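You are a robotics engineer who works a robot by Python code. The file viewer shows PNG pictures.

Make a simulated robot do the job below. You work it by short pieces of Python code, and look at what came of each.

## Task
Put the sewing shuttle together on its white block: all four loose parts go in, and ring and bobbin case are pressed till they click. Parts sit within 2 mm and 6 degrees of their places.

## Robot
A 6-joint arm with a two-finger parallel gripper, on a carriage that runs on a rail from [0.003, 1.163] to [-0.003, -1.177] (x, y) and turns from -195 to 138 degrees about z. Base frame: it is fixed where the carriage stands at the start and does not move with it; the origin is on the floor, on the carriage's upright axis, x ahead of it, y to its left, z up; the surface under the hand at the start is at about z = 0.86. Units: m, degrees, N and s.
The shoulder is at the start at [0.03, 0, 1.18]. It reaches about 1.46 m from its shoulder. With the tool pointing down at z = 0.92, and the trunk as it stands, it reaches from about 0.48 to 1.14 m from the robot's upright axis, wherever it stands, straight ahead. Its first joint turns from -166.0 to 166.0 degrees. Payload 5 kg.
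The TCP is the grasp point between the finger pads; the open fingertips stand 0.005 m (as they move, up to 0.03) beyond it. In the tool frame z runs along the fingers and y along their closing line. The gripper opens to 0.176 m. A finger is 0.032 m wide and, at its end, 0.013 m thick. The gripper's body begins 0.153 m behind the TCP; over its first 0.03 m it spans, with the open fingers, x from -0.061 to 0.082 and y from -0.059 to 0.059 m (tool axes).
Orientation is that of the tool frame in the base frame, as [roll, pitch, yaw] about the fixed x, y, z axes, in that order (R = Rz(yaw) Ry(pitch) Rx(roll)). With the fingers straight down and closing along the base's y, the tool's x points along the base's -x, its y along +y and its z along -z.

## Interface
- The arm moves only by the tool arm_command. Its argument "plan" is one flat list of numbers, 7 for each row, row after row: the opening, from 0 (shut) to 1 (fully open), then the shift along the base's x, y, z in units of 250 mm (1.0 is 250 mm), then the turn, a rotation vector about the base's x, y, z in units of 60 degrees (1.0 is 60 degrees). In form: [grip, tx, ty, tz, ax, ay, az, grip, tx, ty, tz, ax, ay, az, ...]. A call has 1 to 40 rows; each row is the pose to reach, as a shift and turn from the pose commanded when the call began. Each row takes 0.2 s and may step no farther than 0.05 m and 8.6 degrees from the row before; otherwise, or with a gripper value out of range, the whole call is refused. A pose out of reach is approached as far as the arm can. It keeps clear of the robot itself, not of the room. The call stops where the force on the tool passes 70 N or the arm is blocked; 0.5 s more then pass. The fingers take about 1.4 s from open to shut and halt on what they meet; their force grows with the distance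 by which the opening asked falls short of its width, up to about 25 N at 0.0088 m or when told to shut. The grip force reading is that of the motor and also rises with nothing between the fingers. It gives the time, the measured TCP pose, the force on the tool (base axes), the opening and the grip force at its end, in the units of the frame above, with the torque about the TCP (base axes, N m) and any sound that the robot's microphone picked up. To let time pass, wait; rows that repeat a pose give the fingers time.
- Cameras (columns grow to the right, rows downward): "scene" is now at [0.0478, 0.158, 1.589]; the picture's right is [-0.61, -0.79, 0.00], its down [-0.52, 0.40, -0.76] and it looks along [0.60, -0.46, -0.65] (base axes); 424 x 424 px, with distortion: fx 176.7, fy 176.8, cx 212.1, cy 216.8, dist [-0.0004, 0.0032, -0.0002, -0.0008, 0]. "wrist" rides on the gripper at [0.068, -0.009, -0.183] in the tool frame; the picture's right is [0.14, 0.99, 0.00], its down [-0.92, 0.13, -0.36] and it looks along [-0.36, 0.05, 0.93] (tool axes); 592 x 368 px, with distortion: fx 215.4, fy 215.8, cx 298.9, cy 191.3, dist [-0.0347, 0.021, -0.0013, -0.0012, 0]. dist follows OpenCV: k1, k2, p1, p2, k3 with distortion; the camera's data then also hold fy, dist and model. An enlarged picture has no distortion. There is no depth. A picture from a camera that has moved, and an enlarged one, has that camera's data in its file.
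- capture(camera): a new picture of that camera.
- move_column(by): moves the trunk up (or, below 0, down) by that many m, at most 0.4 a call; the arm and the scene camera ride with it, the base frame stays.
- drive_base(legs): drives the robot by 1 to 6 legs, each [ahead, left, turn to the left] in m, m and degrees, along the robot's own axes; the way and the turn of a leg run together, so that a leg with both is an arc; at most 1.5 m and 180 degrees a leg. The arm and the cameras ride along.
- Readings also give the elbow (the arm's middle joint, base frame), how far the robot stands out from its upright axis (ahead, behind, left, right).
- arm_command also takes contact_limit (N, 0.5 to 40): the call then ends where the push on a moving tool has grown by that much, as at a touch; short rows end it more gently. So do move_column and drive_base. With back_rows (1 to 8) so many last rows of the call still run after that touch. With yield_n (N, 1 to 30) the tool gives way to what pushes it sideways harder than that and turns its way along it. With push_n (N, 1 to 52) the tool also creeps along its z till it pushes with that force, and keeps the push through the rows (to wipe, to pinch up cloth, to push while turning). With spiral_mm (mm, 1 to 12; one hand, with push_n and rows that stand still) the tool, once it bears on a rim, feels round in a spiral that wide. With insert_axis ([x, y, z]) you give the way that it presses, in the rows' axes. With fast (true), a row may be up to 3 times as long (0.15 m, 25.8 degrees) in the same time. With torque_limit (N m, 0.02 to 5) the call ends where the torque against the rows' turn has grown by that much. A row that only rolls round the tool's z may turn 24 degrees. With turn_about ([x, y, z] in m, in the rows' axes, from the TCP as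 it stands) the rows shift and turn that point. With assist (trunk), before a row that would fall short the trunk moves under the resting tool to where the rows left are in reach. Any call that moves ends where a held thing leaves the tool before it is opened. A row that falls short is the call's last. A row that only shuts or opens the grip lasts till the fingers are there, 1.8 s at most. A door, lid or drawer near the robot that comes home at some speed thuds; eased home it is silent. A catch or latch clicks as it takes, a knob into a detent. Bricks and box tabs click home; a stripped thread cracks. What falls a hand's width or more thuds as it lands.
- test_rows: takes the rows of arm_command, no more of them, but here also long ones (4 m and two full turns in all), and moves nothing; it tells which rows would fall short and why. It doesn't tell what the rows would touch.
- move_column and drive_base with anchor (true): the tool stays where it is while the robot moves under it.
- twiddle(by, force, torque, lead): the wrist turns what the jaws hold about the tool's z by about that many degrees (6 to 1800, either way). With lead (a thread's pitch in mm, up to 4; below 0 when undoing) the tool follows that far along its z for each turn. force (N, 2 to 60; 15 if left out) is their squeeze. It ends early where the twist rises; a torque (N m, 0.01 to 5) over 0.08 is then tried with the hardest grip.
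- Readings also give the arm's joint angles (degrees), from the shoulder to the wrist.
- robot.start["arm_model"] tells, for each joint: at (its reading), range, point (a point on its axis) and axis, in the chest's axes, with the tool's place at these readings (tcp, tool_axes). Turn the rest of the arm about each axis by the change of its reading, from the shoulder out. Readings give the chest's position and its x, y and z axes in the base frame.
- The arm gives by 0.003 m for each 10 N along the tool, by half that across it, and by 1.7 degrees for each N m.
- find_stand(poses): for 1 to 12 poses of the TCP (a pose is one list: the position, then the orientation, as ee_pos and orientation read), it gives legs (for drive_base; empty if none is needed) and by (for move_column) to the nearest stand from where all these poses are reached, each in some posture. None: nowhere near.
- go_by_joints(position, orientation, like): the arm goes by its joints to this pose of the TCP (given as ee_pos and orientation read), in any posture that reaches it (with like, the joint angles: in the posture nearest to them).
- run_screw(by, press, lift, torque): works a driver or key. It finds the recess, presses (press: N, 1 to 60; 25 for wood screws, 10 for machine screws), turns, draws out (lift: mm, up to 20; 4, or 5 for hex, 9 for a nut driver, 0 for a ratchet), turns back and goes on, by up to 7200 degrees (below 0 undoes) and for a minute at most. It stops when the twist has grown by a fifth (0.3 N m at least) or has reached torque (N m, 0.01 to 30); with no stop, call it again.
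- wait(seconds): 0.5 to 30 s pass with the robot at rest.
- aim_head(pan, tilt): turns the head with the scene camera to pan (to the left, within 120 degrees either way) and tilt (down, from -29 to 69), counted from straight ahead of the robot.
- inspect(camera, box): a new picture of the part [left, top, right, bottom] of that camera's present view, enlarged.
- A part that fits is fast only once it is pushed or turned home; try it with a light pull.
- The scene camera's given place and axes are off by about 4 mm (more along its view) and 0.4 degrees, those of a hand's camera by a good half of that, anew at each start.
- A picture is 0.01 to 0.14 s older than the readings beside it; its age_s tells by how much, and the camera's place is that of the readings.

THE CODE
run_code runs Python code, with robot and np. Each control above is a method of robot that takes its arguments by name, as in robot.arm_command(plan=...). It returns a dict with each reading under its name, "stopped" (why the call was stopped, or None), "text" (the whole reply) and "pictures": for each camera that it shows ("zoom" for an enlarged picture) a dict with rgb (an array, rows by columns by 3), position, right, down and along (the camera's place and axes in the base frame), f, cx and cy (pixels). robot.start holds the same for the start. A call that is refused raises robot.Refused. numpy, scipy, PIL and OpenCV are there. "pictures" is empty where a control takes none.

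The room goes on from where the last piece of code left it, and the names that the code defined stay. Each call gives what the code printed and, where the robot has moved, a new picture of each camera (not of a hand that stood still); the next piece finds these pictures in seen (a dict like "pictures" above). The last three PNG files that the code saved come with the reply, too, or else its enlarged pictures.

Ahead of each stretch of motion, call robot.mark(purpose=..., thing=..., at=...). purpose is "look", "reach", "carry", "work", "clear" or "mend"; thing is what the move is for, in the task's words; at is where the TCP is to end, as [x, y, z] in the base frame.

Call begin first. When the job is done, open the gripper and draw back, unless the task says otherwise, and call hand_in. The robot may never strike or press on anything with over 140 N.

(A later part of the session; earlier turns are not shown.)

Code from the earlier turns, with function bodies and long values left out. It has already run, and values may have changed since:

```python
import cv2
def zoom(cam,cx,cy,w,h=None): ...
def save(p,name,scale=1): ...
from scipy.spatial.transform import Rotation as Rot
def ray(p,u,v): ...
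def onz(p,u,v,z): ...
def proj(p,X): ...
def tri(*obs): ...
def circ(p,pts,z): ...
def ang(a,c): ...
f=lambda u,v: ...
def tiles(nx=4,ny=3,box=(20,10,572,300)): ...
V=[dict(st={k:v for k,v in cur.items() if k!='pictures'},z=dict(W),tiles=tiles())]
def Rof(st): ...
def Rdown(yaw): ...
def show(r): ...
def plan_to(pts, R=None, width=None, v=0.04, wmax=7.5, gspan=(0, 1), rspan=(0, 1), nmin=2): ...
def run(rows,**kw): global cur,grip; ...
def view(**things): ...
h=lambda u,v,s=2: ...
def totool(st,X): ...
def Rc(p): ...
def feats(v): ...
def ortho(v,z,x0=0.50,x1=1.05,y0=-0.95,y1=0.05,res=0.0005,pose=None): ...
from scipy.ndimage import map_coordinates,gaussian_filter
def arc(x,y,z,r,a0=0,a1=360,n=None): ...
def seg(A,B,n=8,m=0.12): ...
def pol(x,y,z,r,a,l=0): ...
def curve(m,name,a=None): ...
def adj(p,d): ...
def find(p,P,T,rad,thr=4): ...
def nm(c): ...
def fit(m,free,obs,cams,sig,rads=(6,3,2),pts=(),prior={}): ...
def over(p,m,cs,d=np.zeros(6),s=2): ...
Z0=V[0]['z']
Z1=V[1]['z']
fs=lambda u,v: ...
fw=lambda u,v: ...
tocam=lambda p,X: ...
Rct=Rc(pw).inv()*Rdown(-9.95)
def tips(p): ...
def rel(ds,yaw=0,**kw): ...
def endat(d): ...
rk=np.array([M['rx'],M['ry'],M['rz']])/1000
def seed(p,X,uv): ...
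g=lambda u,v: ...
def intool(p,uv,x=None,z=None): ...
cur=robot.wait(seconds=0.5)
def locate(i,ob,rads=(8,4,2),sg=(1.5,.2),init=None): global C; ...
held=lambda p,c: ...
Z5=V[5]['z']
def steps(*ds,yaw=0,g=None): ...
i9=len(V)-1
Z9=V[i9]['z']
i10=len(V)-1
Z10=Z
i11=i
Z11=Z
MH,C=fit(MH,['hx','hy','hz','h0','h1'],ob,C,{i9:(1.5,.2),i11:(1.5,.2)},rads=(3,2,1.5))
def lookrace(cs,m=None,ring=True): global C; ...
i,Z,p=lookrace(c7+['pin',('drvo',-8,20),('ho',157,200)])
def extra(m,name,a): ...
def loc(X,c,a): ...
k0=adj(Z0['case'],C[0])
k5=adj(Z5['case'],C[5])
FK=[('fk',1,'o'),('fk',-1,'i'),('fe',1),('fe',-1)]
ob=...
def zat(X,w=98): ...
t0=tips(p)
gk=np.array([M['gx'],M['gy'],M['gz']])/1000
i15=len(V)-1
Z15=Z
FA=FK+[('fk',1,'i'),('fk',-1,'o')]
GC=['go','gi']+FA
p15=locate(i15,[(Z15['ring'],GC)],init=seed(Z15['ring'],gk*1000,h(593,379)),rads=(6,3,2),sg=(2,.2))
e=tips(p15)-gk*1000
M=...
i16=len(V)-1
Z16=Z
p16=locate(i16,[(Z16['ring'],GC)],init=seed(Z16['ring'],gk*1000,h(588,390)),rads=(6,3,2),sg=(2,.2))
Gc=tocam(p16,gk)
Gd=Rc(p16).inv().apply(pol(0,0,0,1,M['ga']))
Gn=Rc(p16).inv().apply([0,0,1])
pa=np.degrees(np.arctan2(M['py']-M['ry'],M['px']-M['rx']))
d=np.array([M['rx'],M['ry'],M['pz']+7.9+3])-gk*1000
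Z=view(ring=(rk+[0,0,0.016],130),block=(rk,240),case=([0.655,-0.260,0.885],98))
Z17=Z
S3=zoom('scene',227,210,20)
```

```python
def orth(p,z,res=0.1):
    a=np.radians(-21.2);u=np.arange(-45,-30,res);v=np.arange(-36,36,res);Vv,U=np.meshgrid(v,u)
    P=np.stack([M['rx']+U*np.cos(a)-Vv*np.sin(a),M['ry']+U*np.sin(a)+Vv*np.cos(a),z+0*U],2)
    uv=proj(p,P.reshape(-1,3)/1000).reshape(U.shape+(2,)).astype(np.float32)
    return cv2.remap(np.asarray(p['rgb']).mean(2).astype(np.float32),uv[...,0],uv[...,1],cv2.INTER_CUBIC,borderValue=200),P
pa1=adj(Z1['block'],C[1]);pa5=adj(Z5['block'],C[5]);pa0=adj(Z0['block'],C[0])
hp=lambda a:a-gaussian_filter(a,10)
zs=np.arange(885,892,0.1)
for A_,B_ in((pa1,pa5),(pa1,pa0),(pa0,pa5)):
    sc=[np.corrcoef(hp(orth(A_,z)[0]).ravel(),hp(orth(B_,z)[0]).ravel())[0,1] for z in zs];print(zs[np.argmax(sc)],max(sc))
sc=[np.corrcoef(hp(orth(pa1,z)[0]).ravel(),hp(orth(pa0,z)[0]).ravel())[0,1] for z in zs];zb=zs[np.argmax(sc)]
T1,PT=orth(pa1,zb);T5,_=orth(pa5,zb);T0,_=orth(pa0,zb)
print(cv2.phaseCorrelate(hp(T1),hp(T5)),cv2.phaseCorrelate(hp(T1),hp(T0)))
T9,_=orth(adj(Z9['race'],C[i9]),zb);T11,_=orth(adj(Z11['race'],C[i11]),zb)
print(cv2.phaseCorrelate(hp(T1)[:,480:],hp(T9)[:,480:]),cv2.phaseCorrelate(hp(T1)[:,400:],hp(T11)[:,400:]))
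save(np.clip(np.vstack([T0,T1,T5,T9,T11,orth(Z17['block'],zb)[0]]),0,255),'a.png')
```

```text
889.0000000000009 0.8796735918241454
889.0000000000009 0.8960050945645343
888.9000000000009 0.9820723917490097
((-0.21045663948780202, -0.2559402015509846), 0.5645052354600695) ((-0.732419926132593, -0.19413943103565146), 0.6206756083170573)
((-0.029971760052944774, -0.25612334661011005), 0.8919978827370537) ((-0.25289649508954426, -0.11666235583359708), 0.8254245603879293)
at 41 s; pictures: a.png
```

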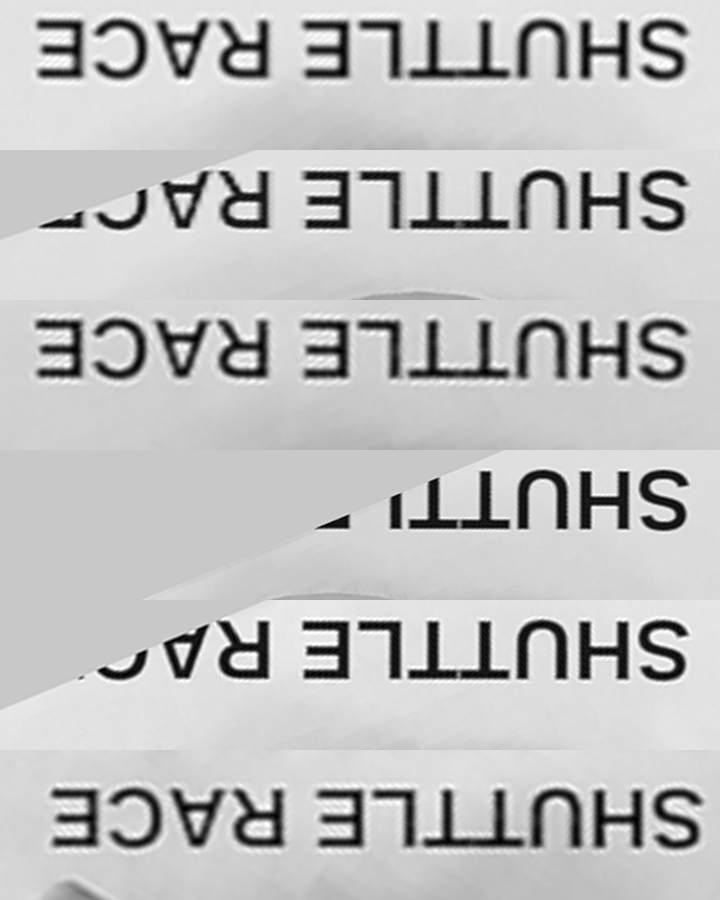

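```python
TT=(T0+T5)/2
def textpts(i,p):
    T,_=orth2(adj(p,C.get(i,np.zeros(6))));out=[]
    for a,b in((25,155),(150,290),(290,465),(455,580),(570,700)):
        r=cv2.matchTemplate(T[:,a:b+100],TT[8:92,a:b].astype(np.float32),cv2.TM_CCOEFF_NORMED);y,x=np.unravel_index(r.argmax(),r.shape)
        if r.max()<0.85 or not(0<y<r.shape[0]-1 and 0<x<r.shape[1]-1):continue
        sp=lambda a,b,c:0.5*(a-c)/(a-2*b+c)
        dv=(x+sp(*r[y,x-1:x+2])-50)*0.1;du=(y+sp(*r[y-1:y+2,x])-58)*0.1
        u0=-40;v0=-36+(a+b)/2*0.1;X=pol(M['rx'],M['ry'],zb,u0,-21.2,v0);X2=pol(M['rx'],M['ry'],zb,u0+du,-21.2,v0+dv)
        out.append((i,p,(lambda m,X=X:X),proj(adj(p,C.get(i,np.zeros(6))),np.array(X2)/1000)[0],0.08))
    return out
def orth2(p,res=0.1):
    a=np.radians(-21.2);u=np.arange(-50,-30,res);v=np.arange(-41,41,res);Vv,U=np.meshgrid(v,u)
    P=np.stack([M['rx']+U*np.cos(a)-Vv*np.sin(a),M['ry']+U*np.sin(a)+Vv*np.cos(a),zb+0*U],2)
    uv=proj(p,P.reshape(-1,3)/1000).reshape(U.shape+(2,)).astype(np.float32)
    return cv2.remap(np.asarray(p['rgb']).mean(2).astype(np.float32),uv[...,0],uv[...,1],cv2.INTER_CUBIC,borderValue=200),P
tk=np.array(pol(M['rx'],M['ry'],zb,-40,-21.2))/1000
def ringlook(extra_c=()):
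    global C,MG
    Z=dict(ring=zat(rk+[0,0,0.014],135),text=zat(tk,130),sc=zoom('scene',227,210,20));V.append(dict(st={k:v for k,v in cur.items() if k!='pictures'},z=Z));i=len(V)-1;C[i]=np.zeros(6)
    tp=textpts(i,Z['text']);_,C=fit(M,[],[],C,{i:(1.5,.25)},rads=(1,),pts=tp);tp=textpts(i,Z['text'])
    p=adj(Z['ring'],C[i]);m=dict(M);m['gx'],m['gy'],m['gz']=held(p,Gc);m['ga']=ang(Rc(p).apply(Gd),[0,0])
    cs=[('go',-5,25),('go',50,150),('go',230,320),'gi']
    m,C=fit(m,['gx','gy','gz','ga'],[(i,Z['ring'],GC+list(extra_c)),('s',Z['sc'],cs)],C,{i:(1.5,.25)},rads=(4,2,1.5),pts=tp)
    p=adj(Z['ring'],C[i]);g=np.array([m['gx'],m['gy'],m['gz']]);MG=m
    e=g-[M['rx'],M['ry'],M['rz']+7.9]
    print(len(tp),'ring off',e,'angle',m['ga'],'slip',g-held(p,Gc),'pin in fork',loc(np.array([M['px'],M['py'],0])/1000,g[:2],m['ga'])[:2],'normal',Rc(p).apply(Gn))
    save(over(Z['ring'],m,GC+['pin',('rimo',60,180)],C[i]),'a.png');save(over(Z['sc'],m,['go','gi',('rimo',50,230)],C['s'],4)[320:1280,400:1360],'b.png')
    return e
e=ringlook()
```

```text
rms 0.41 
{18: array([-1.69, -0.58,  0.38, -0.01,  0.17, -0.02])}
rms 0.44 gx=679.38±0.06 gy=-452.05±0.07 gz=922.87±0.09 ga=-20.36±0.06
{18: array([-2.8 , -0.19,  0.37, -0.1 , -0.09, -0.02])}
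5 ring off [-0.0889 -1.2569 15.2337] angle -20.36379468734263 slip [ 0.0565 -0.0784 -0.226 ] pin in fork [33.76  0.96] normal [-0.0002 -0.0023  1.    ]
at 41 s; pictures: a.png, b.png
```

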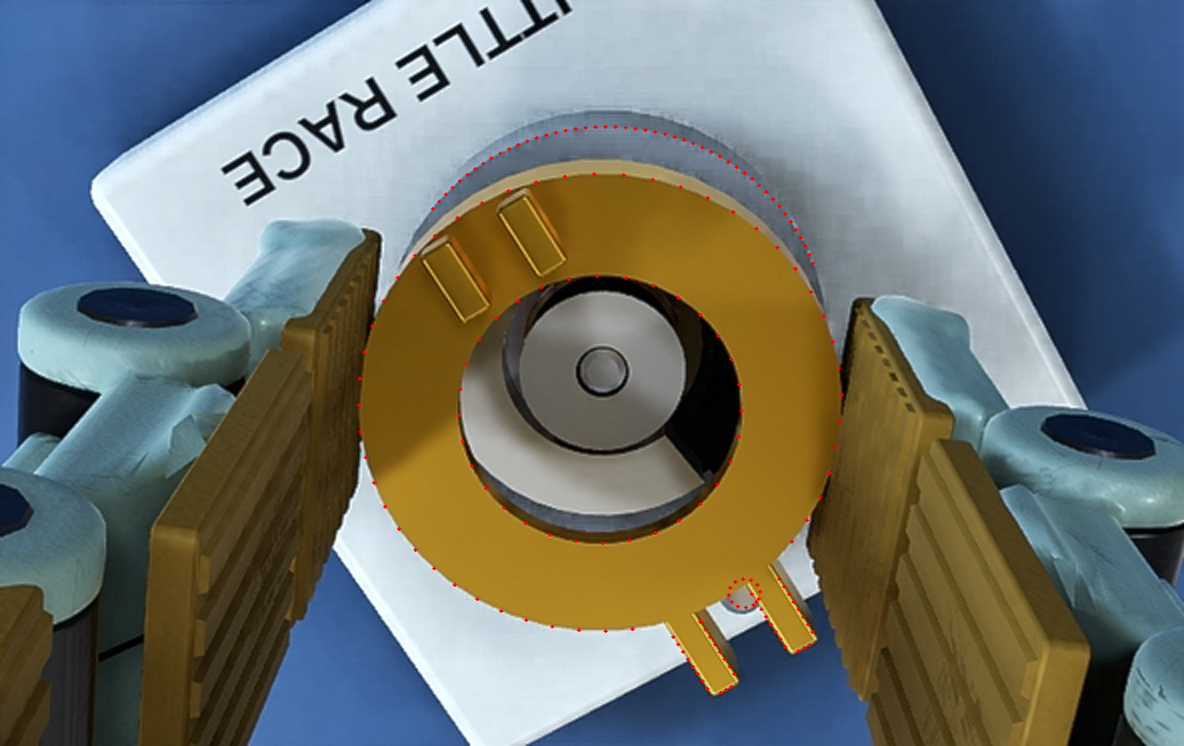

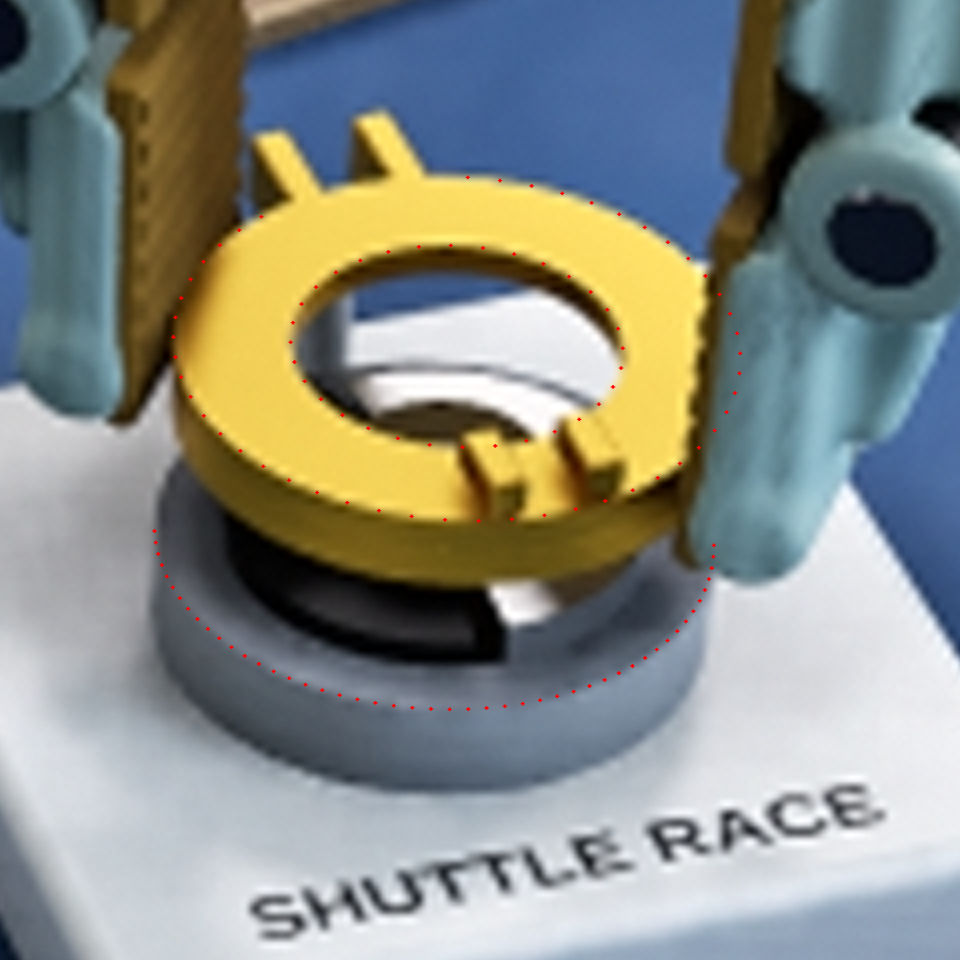

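```python
run(steps([0.3,1.5,-0.8],[0.3,1.5,-1.6],[0.3,1.5,-2.3],[0.3,1.5,-2.8],yaw=-0.5),contact_limit=5)
e=ringlook()
```

```text
{'stopped': None, 't': 42.5, 'ee_pos': [0.6757, -0.4481, 0.9422], 'orientation': [179.9, -0.1, 119.9], 'force': [0.3, 0.4, -0.3], 'torque': [0.01, -0.01, 0.01], 'width': 0.0555, 'finger_force': 24.5, 'joint angles': [34.8, 42.5, 0.0, 101.3, 0.2, 36.3, 25.3]}
["joints allow a turn about the tool's z of: [140.0, -190.0]"]
rms 0.41 
{19: array([-0.88,  0.29, -1.36,  0.16,  0.06,  0.  ])}
rms 0.41 gx=679.60±0.06 gy=-450.36±0.07 gz=919.23±0.08 ga=-20.90±0.05
{19: array([-1.58,  0.45, -1.47,  0.12, -0.11,  0.  ])}
5 ring off [ 0.1279  0.4348 11.5945] angle -20.90073085709946 slip [ 0.0634 -0.1068 -0.3704] pin in fork [34.15 -0.38] normal [ 0.0009 -0.0042  1.    ]
at 42 s; pictures: scene, wrist, a.png, b.png
```

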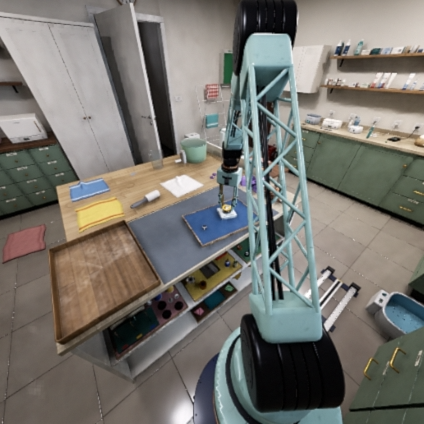

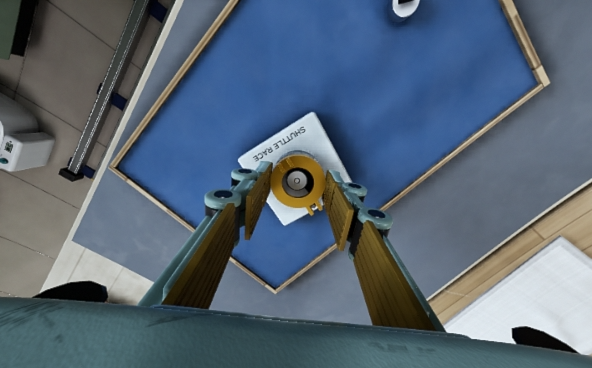

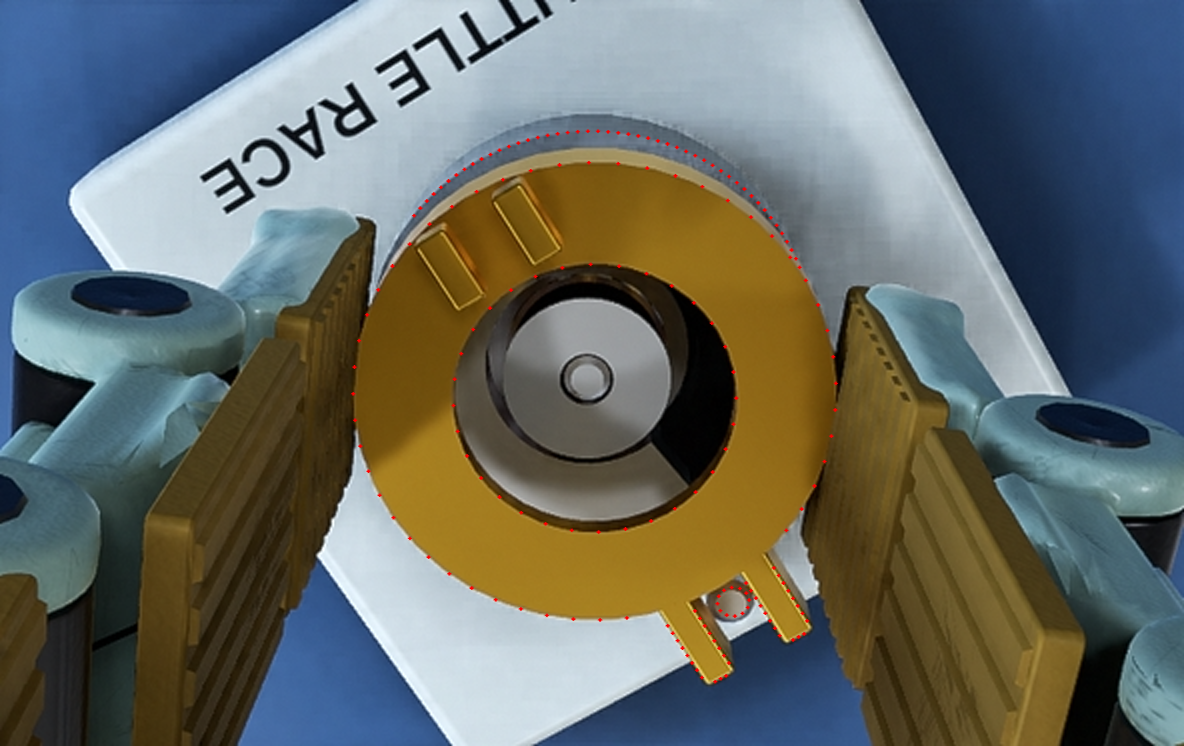

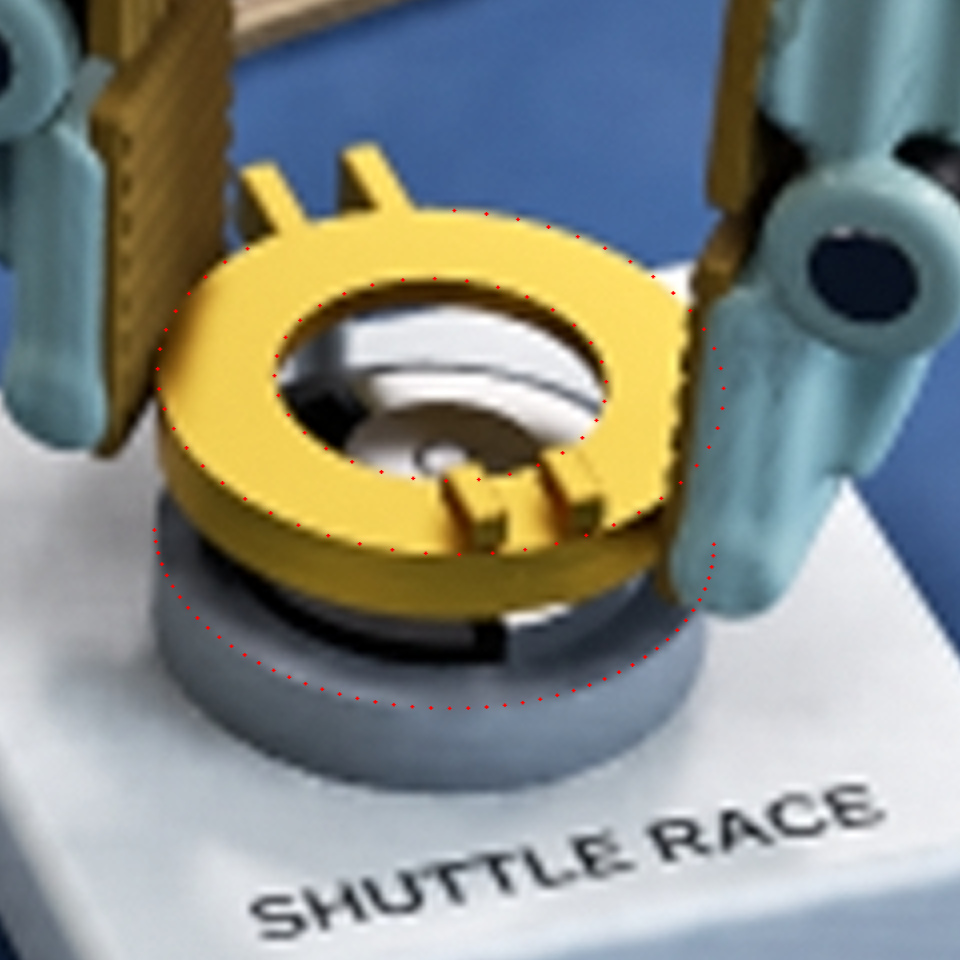

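```python
run(steps(*[[-0.15,-0.45,z] for z in [-1,-2.5,-4,-5.5,-7,-8.2,-9.4,-10.6,-11.6]]),contact_limit=5)
e=ringlook()
```

```text
{'stopped': None, 't': 44.6, 'ee_pos': [0.6756, -0.4491, 0.9308], 'orientation': [179.9, -0.1, 119.9], 'force': [0.6, 0.8, -0.8], 'torque': [0.01, -0.01, -0.03], 'width': 0.0555, 'finger_force': 24.9, 'joint angles': [34.8, 43.2, 0.0, 101.5, 0.2, 35.3, 25.2]}
["joints allow a turn about the tool's z of: [140.0, -190.0]", 'heard: snap']
rms 0.32 
{20: array([-0.07, -0.81, -0.45, -0.01, -0.02,  0.12])}
rms 0.52 gx=679.39±0.04 gy=-450.95±0.05 gz=908.00±0.07 ga=-20.98±0.06
{20: array([-0.75, -0.87, -0.45,  0.  , -0.19,  0.11])}
5 ring off [-0.0814 -0.154   0.3667] angle -20.977784255487883 slip [ 0.0681 -0.0671 -0.2071] pin in fork [34.14  0.29] normal [ 0.0007 -0.0045  1.    ]
at 45 s; pictures: scene, wrist, a.png, b.png
```

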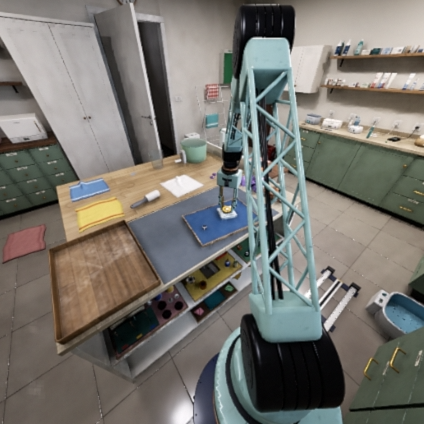

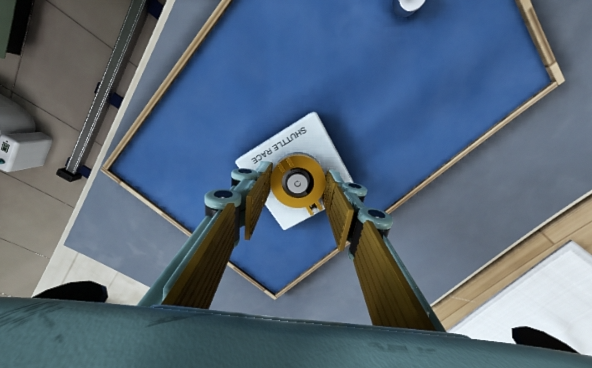

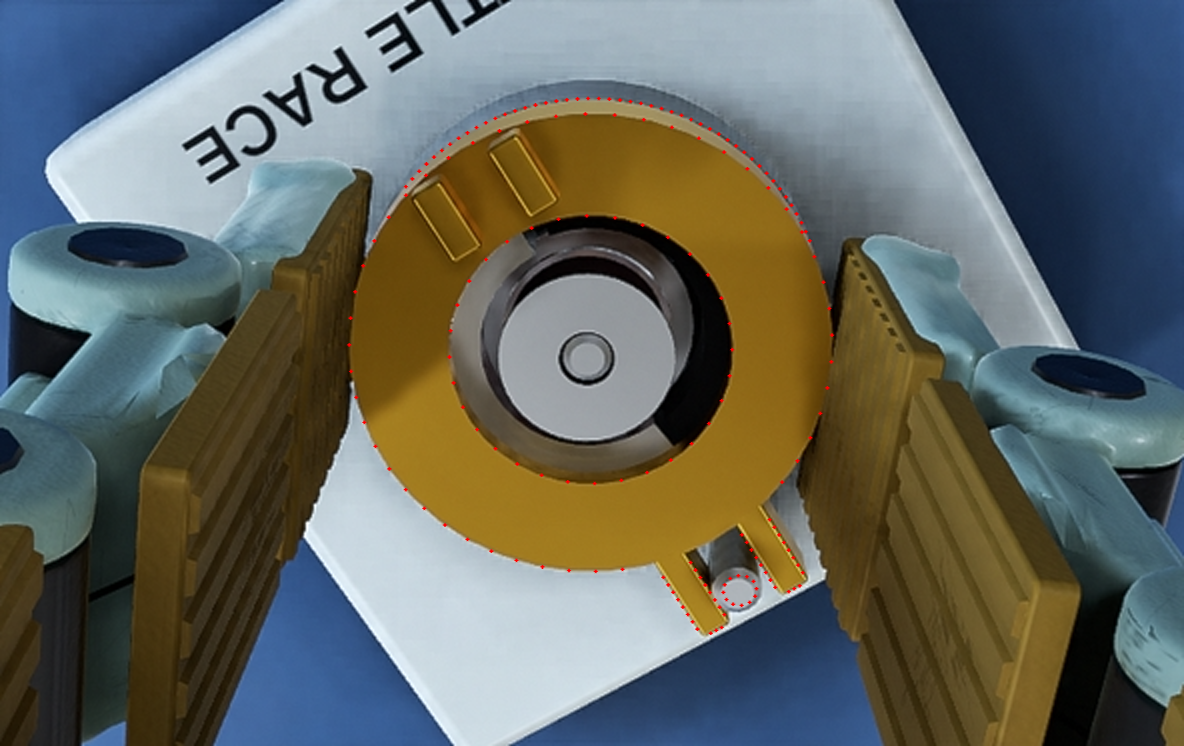

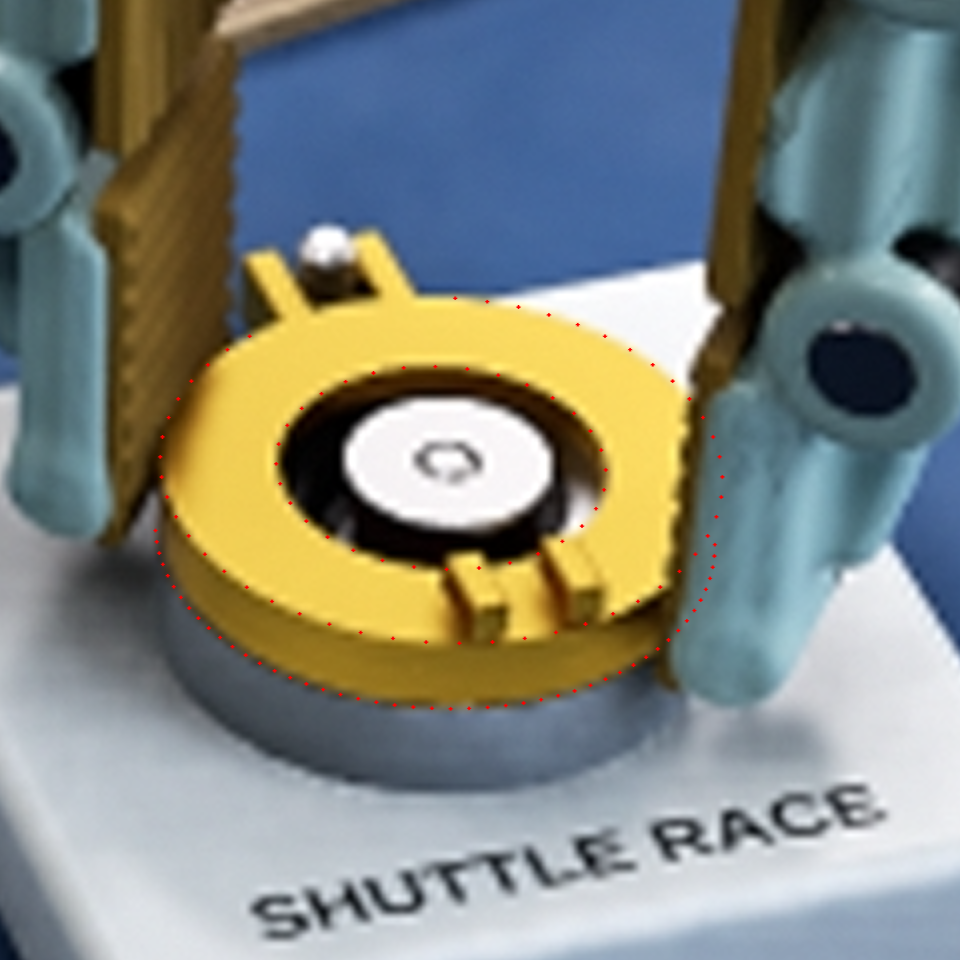

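```python
robot.mark(purpose='work',thing='ring',at=endat([0,0,-0.5]))
run(steps([0,0,-1.5],[0,0,-3],[0,0,-3.8]),contact_limit=20)
e=ringlook()
run(steps([0,0,2],[0,0,3.8],[0,0,4.6],[0,0,5.0]))
e=ringlook()
```

```text
{'stopped': None, 't': 45.3, 'ee_pos': [0.6756, -0.4492, 0.9308], 'orientation': [179.9, -0.1, 119.9], 'force': [0.0, 1.2, 10.7], 'torque': [0.01, 0.03, 0.07], 'width': 0.0555, 'finger_force': 24.5, 'joint angles': [34.8, 43.3, 0.0, 101.5, 0.1, 35.3, 25.2]}
["joints allow a turn about the tool's z of: [140.0, -190.0]"]
rms 0.3 
{21: array([-0.1 , -0.77, -0.64, -0.  , -0.01,  0.13])}
rms 0.5 gx=679.45±0.04 gy=-450.86±0.05 gz=907.64±0.07 ga=-20.97±0.06
{21: array([-0.26, -0.59, -0.75, -0.05, -0.06,  0.11])}
5 ring off [-0.0255 -0.0653  0.0104] angle -20.96935732282864 slip [ 0.0408 -0.0636 -0.2081] pin in fork [34.12  0.18] normal [ 0.0032 -0.0035  1.    ]
{'stopped': None, 't': 46.4, 'ee_pos': [0.6756, -0.4492, 0.9308], 'orientation': [-180.0, -0.1, 119.9], 'force': [1.5, 1.3, -5.7], 'torque': [-0.03, 0.01, 0.01], 'width': 0.0555, 'finger_force': 23.8, 'joint angles': [34.8, 43.2, 0.0, 101.5, 0.1, 35.4, 25.2]}
["joints allow a turn about the tool's z of: [140.0, -190.0]"]
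rms 0.33 
{22: array([-0.11, -0.79, -0.63,  0.  , -0.02,  0.15])}
rms 0.53 gx=679.45±0.04 gy=-450.90±0.05 gz=907.64±0.07 ga=-20.96±0.06
{22: array([-0.48, -1.  , -0.62,  0.06, -0.11,  0.13])}
5 ring off [-0.0239 -0.1044  0.0032] angle -20.959997089213005 slip [ 0.0621 -0.0536 -0.292 ] pin in fork [34.1   0.21] normal [ 0.0034 -0.0061  1.    ]
at 46 s; pictures: scene, wrist, a.png, b.png
```

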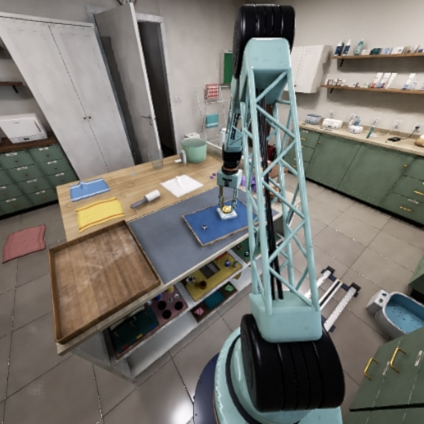

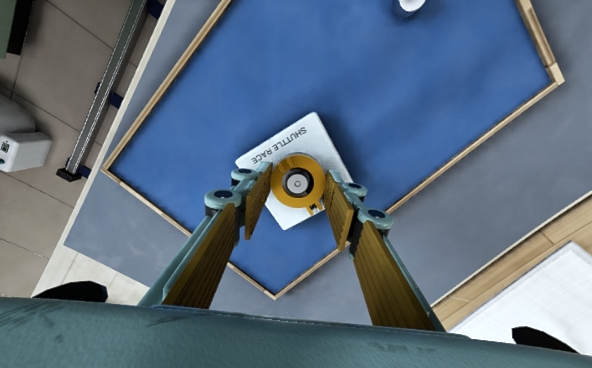

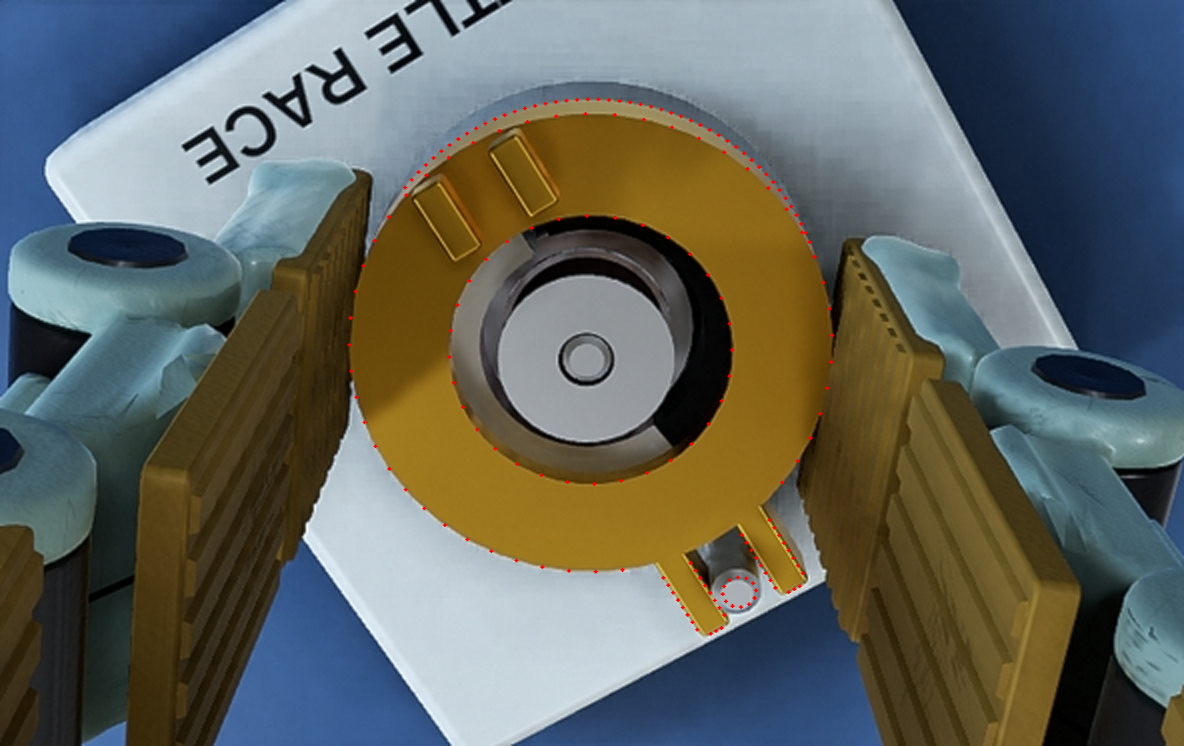

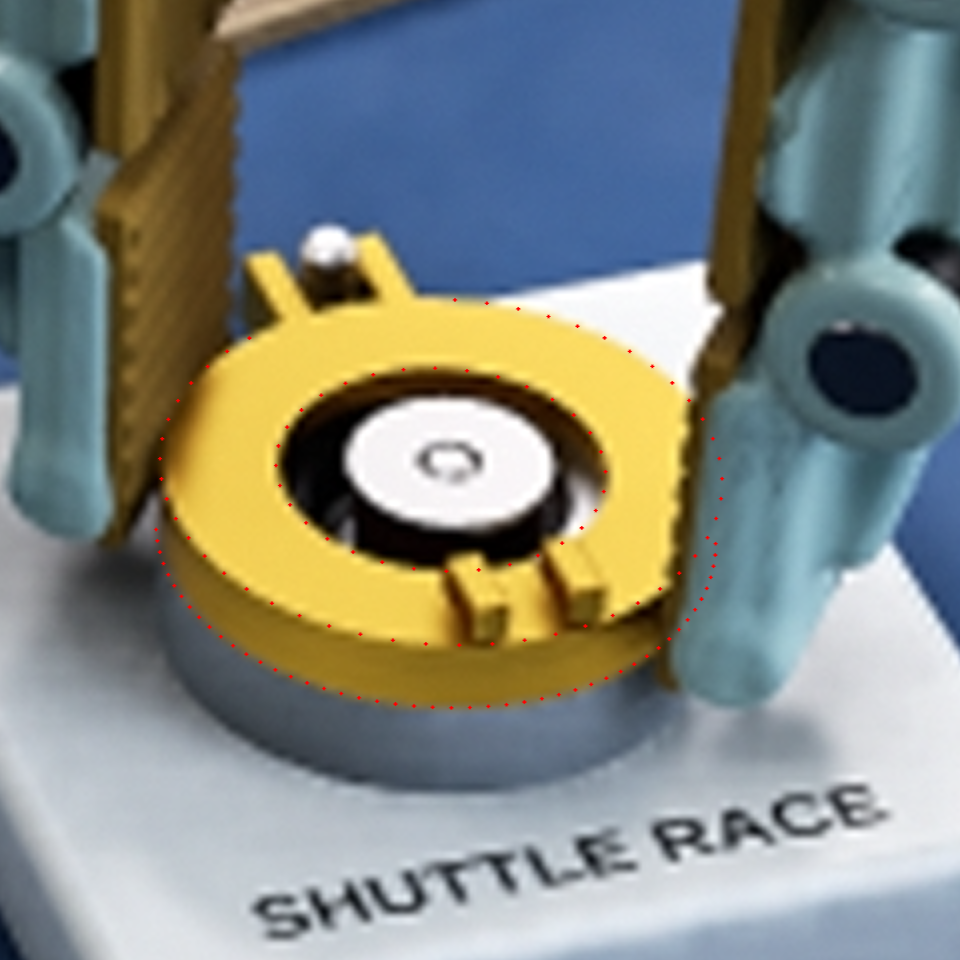

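```python
i22=len(V)-1;Z22=V[i22]['z'];p22=adj(Z22['ring'],C[i22])
MA=dict(MG);MA.update(hx=M['rx'],hy=M['ry'],hz=903.3,h0=154,h1=345,bx=M['rx'],by=M['ry'],bzt=907.8)
MA,_=fit(MA,['hx','hy','bx','by','bzt'],[(i22,Z22['ring'],['bo','bi','hs',('hi',170,335)]),('s',Z22['sc'],['bo'])],C,{},rads=(3,2,1))
print('stud',MA['hx']-M['rx'],MA['hy']-M['ry'],'bobbin',MA['bx']-M['rx'],MA['by']-M['ry'])
k10=adj(Z10['case'],C[i10])
for a,b,c in [((377,99),(823,154),(849,23)),((393,115),(847,182),(873,59))]: print(tri((k0,*a),(k5,*h(*b)),(k10,*h(*c))))
X,_=tri((k0,268,205),(k5,*h(602,373)),(k10,*h(593,312)));print(X)
cc=circ(k0,[(786-592,205),(860-592,137),(934-592,205),(860-592,272)],0.8855)
MK=dict(MA);MK.update(kx=cc[0]*1000,ky=cc[1]*1000,kz=885.5,kRt=11.6,kR=12.2,ka=140.4,kbz=-15,kfz=0,kfw=2,kfl=26)
ob=[(0,Z0['case'],['kt',('kf',1),('kf',-1),'ke']),(5,Z5['case'],['kt',('kf',1),('kf',-1),'ke',('kb',200,300)]),(i10,Z10['case'],['kt',('kf',1),('kf',-1),'ke',('kb',240,350)])]
MK,_=fit(MK,['kx','ky','kz','kRt','ka','kbz','kfz','kfw','kfl'],ob,C,{},rads=(6,3,2))
K=np.array([MK['kx'],MK['ky']])
for a,b,c in [((243,172),(577,314),(565,222)),((297,262),(694,458),(705,372)),((309,248),(725,431),(733,338)),((236,197),(605,358),(606,234))]:
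    X,e=tri((k0,*a),(k5,*h(*b)),(k10,*h(*c)));print('latch',loc(X,K,MK['ka']),e)
save(over(Z10['case'],MK,ob[2][2]+[('ko',200,380)],C[i10]),'a.png');save(over(Z22['ring'],MA,['bo','bi','hs',('hi',170,335)],C[i22],3)[250:800,600:1200],'b.png')
```

```text
rms 0.62 hx=679.14±0.05 hy=-451.29±0.04 bx=679.41±0.04 by=-451.73±0.05 bzt=908.11±0.14
{}
stud -0.3312785420179125 -0.4915682876485903 bobbin -0.05777773862007507 -0.934916344233784
(array([ 0.6367, -0.2464,  0.8843]), [0.2, 0.07, 0.2])
(array([ 0.6391, -0.2433,  0.8843]), [0.21, 0.09, 0.12])
[ 0.6575 -0.2612  0.8844]
rms 0.55 kx=657.85±0.01 ky=-261.14±0.03 kz=884.36±0.04 kRt=11.75±0.01 ka=140.21±0.11 kbz=-13.83±0.03 kfz=-0.22±0.07 kfw=1.90±0.01 kfl=25.90±0.05
{}
latch [  1.38   8.12 885.83] [0.14, 0.11, 0.24]
latch [ -1.21  -7.96 892.01] [0.1, 0.25, 0.21]
latch [  1.9   -7.56 892.09] [0.25, 0.17, 0.1]
latch [ -1.16   7.09 891.85] [0.4, 0.38, 0.06]
at 46 s; pictures: a.png, b.png
```

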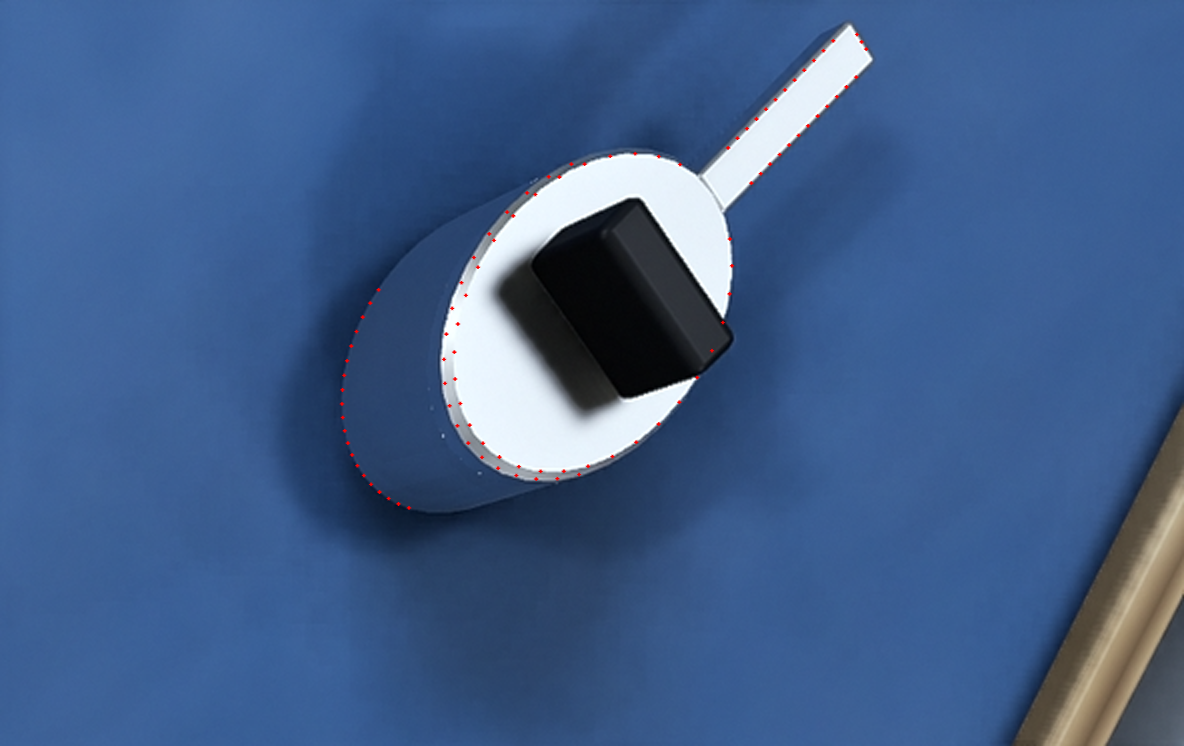

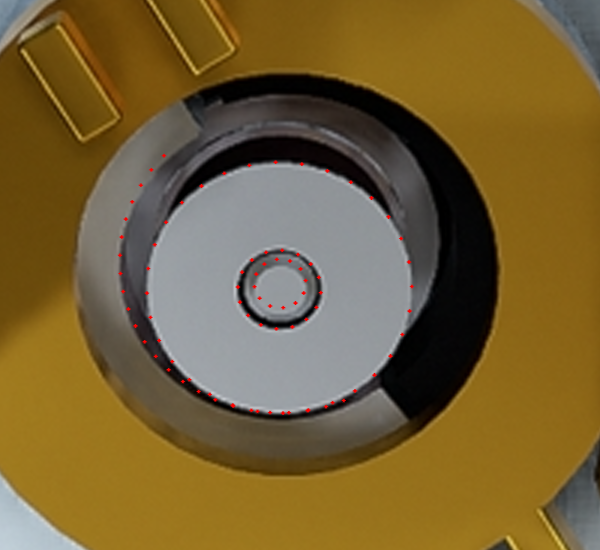

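```python
t0=tips(p22)+[0,0,1.6]
robot.mark(purpose='clear',thing='ring',at=endat([0,0,14]))
run(steps([0,0,-1.5])+steps([0,0,-1.5],[0,0,4],[0,0,14],g=0.066/0.176))
kk=np.array([MK['kx'],MK['ky'],MK['kz']])/1000
d=kk*1000+[0,0,9]-t0-[0,0,14];print(d)
robot.mark(purpose='reach',thing='bobbin case',at=endat(d-[0,0,9]))
run(rel([[0,5,18],[d[0],d[1],16],d],yaw=20.3,width=0.027,v=0.03,gspan=(0.2,0.8),rspan=(0.05,0.85)))
Z=view(case=(kk,98));i23=len(V)-1;Z23=Z
KC=[('kt',MK['ka']+15,MK['ka']+65),('kt',MK['ka']-65,MK['ka']-15),('kt',MK['ka']+115,MK['ka']+245),('kf',1),('kf',-1),'ke']
S3=zoom('scene',204.5,226,20)
save(over(Z['case'],MK,KC),'a.png');save(S3['rgb'][110:310,110:310],'b.png',4)
```

```text
{'stopped': None, 't': 47.9, 'ee_pos': [0.6744, -0.4491, 0.9467], 'orientation': [179.9, -0.2, 119.4], 'force': [0.0, -0.5, 0.0], 'torque': [0.02, 0.01, 0.0], 'width': 0.0656, 'finger_force': 0.1, 'joint angles': [35.0, 42.2, 0.0, 101.2, 0.2, 36.6, 25.4]}
["joints allow a turn about the tool's z of: [140.0, -190.0]"]
[-21.4878 189.4888 -24.2897]
{'stopped': None, 't': 50.5, 'ee_pos': [0.6547, -0.2595, 0.9218], 'orientation': [-179.9, 0.1, 140.0], 'force': [-0.5, 0.3, -0.6], 'torque': [-0.03, 0.01, -0.03], 'width': 0.0269, 'finger_force': 0.1, 'joint angles': [22.5, 38.2, 0.0, 116.9, -0.3, 24.8, 17.8]}
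["joints allow a turn about the tool's z of: [150.0, -190.0]"]
at 51 s; pictures: scene, wrist, a.png, b.png
```

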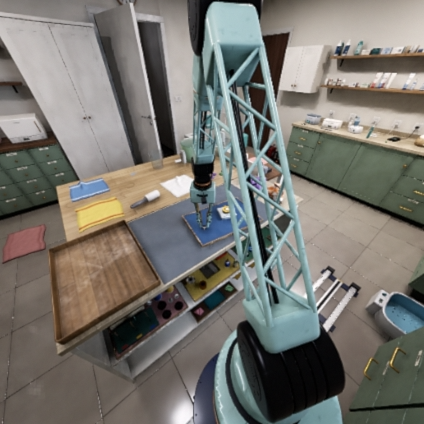

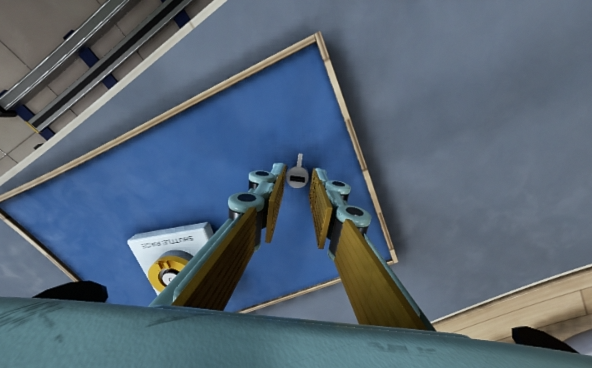

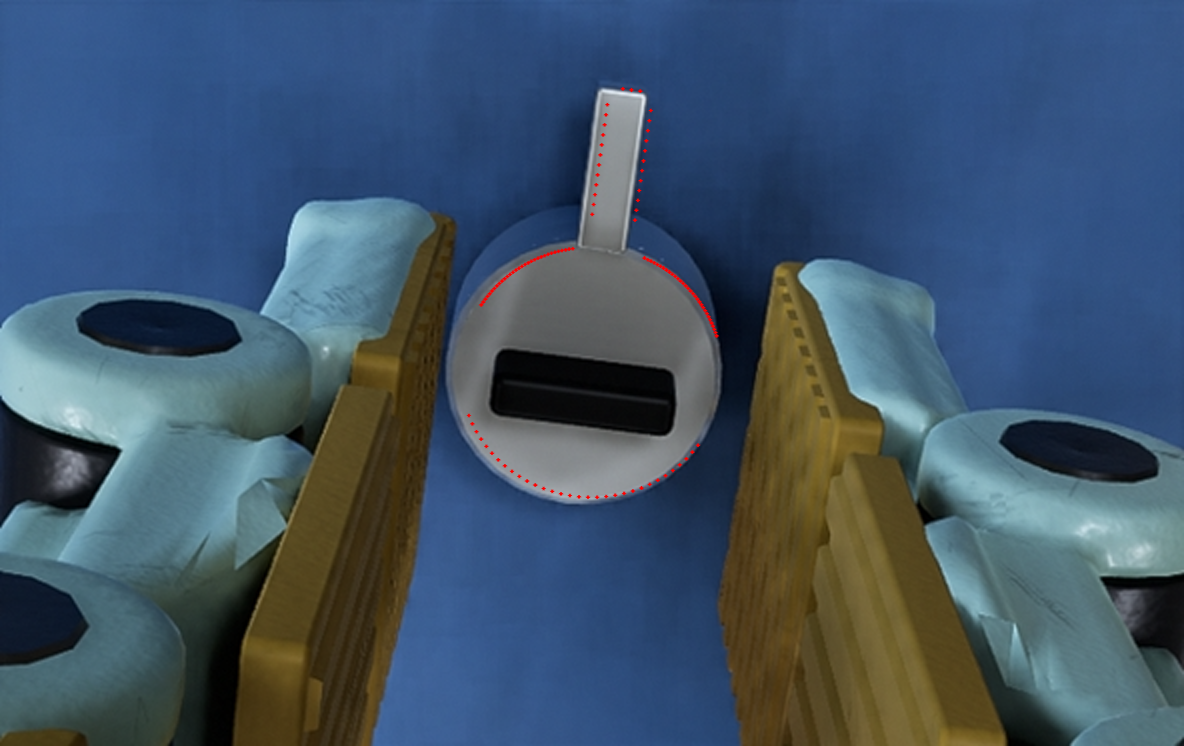

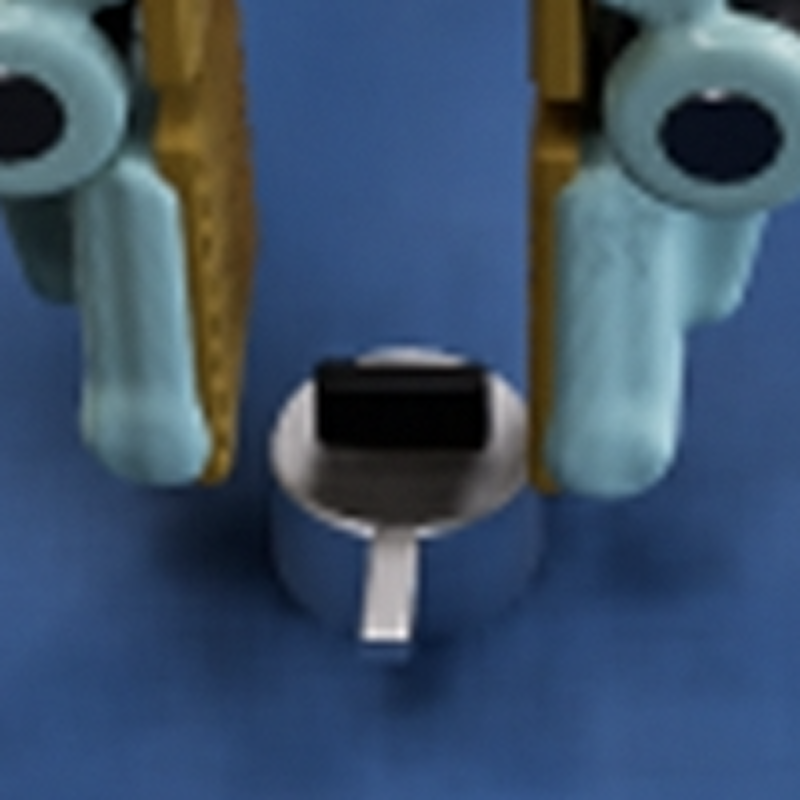

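```python
def caselook(m,sc=None):
    global C
    Z=dict(case=zat(np.array([m['kx'],m['ky'],m['kz']])/1000,98),text=zat(tk,98));V.append(dict(st={k:v for k,v in cur.items() if k!='pictures'},z=Z));i=len(V)-1;C[i]=np.zeros(6)
    tp=[t[:4]+(0.3,) for t in textpts(i,Z['text'])];print(len(tp))
    cs=[('ko',m['ka']+115,m['ka']+245),('kf',1),('kf',-1),'ke',('ko',m['ka']+20,m['ka']+55),('ko',m['ka']-55,m['ka']-20)]
    _,C=fit(m,[],[(i,Z['case'],cs)],C,{i:(1.5,.25)},rads=(6,3,2),pts=tp)
    save(over(Z['case'],m,cs,C[i]),'a.png');return i,Z,adj(Z['case'],C[i])
i,Z,p=caselook(MK);e=tips(p)-kk*1000;print(e,ang((Rc(p)*Rct).apply([1,0,0]),[0,0]))
assert np.linalg.norm(e[:2])<3 and 6<e[2]<11
d=np.array([-e[0],-e[1],-e[2]+0.6])
robot.mark(purpose='reach',thing='bobbin case',at=endat(d))
run(steps(d*[1,1,0.25],d*[1,1,0.55],d*[1,1,0.85],d,g=0.021/0.176),contact_limit=4)
i,Z,p=caselook(MK);e=tips(p)-kk*1000;print(e)
S3=zoom('scene',204.5,226,20);save(S3['rgb'][110:310,110:310],'b.png',4)
```

```text
5
rms 1.02 
{24: array([ 0.7 ,  0.74, -2.08, -0.09, -0.03, -0.09])}
[1.3221 0.015  8.1991] 139.8021226312792
{'stopped': "stopped in row 4: the force on the tool changed by as much as was asked; the commanded pose now lies on the row's line, as far along as the tool got", 't': 52.2, 'ee_pos': [0.6526, -0.2588, 0.9138], 'orientation': [-179.9, 0.1, 140.0], 'force': [0.0, -0.6, -0.1], 'torque': [0.0, -0.01, 0.01], 'width': 0.0208, 'finger_force': 0.0, 'joint angles': [22.5, 38.7, 0.0, 117.3, -0.3, 23.9, 17.7]}
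["joints allow a turn about the tool's z of: [150.0, -190.0]", "stopped in row 4: the force on the tool changed by as much as was asked; the commanded pose now lies on the row's line, as far along as the tool got"]
5
rms 1.03 
{25: array([ 0.38,  0.07, -0.45, -0.03,  0.05, -0.04])}
[-0.8364  0.0077  0.3145]
at 52 s; pictures: scene, wrist, a.png, b.png
```

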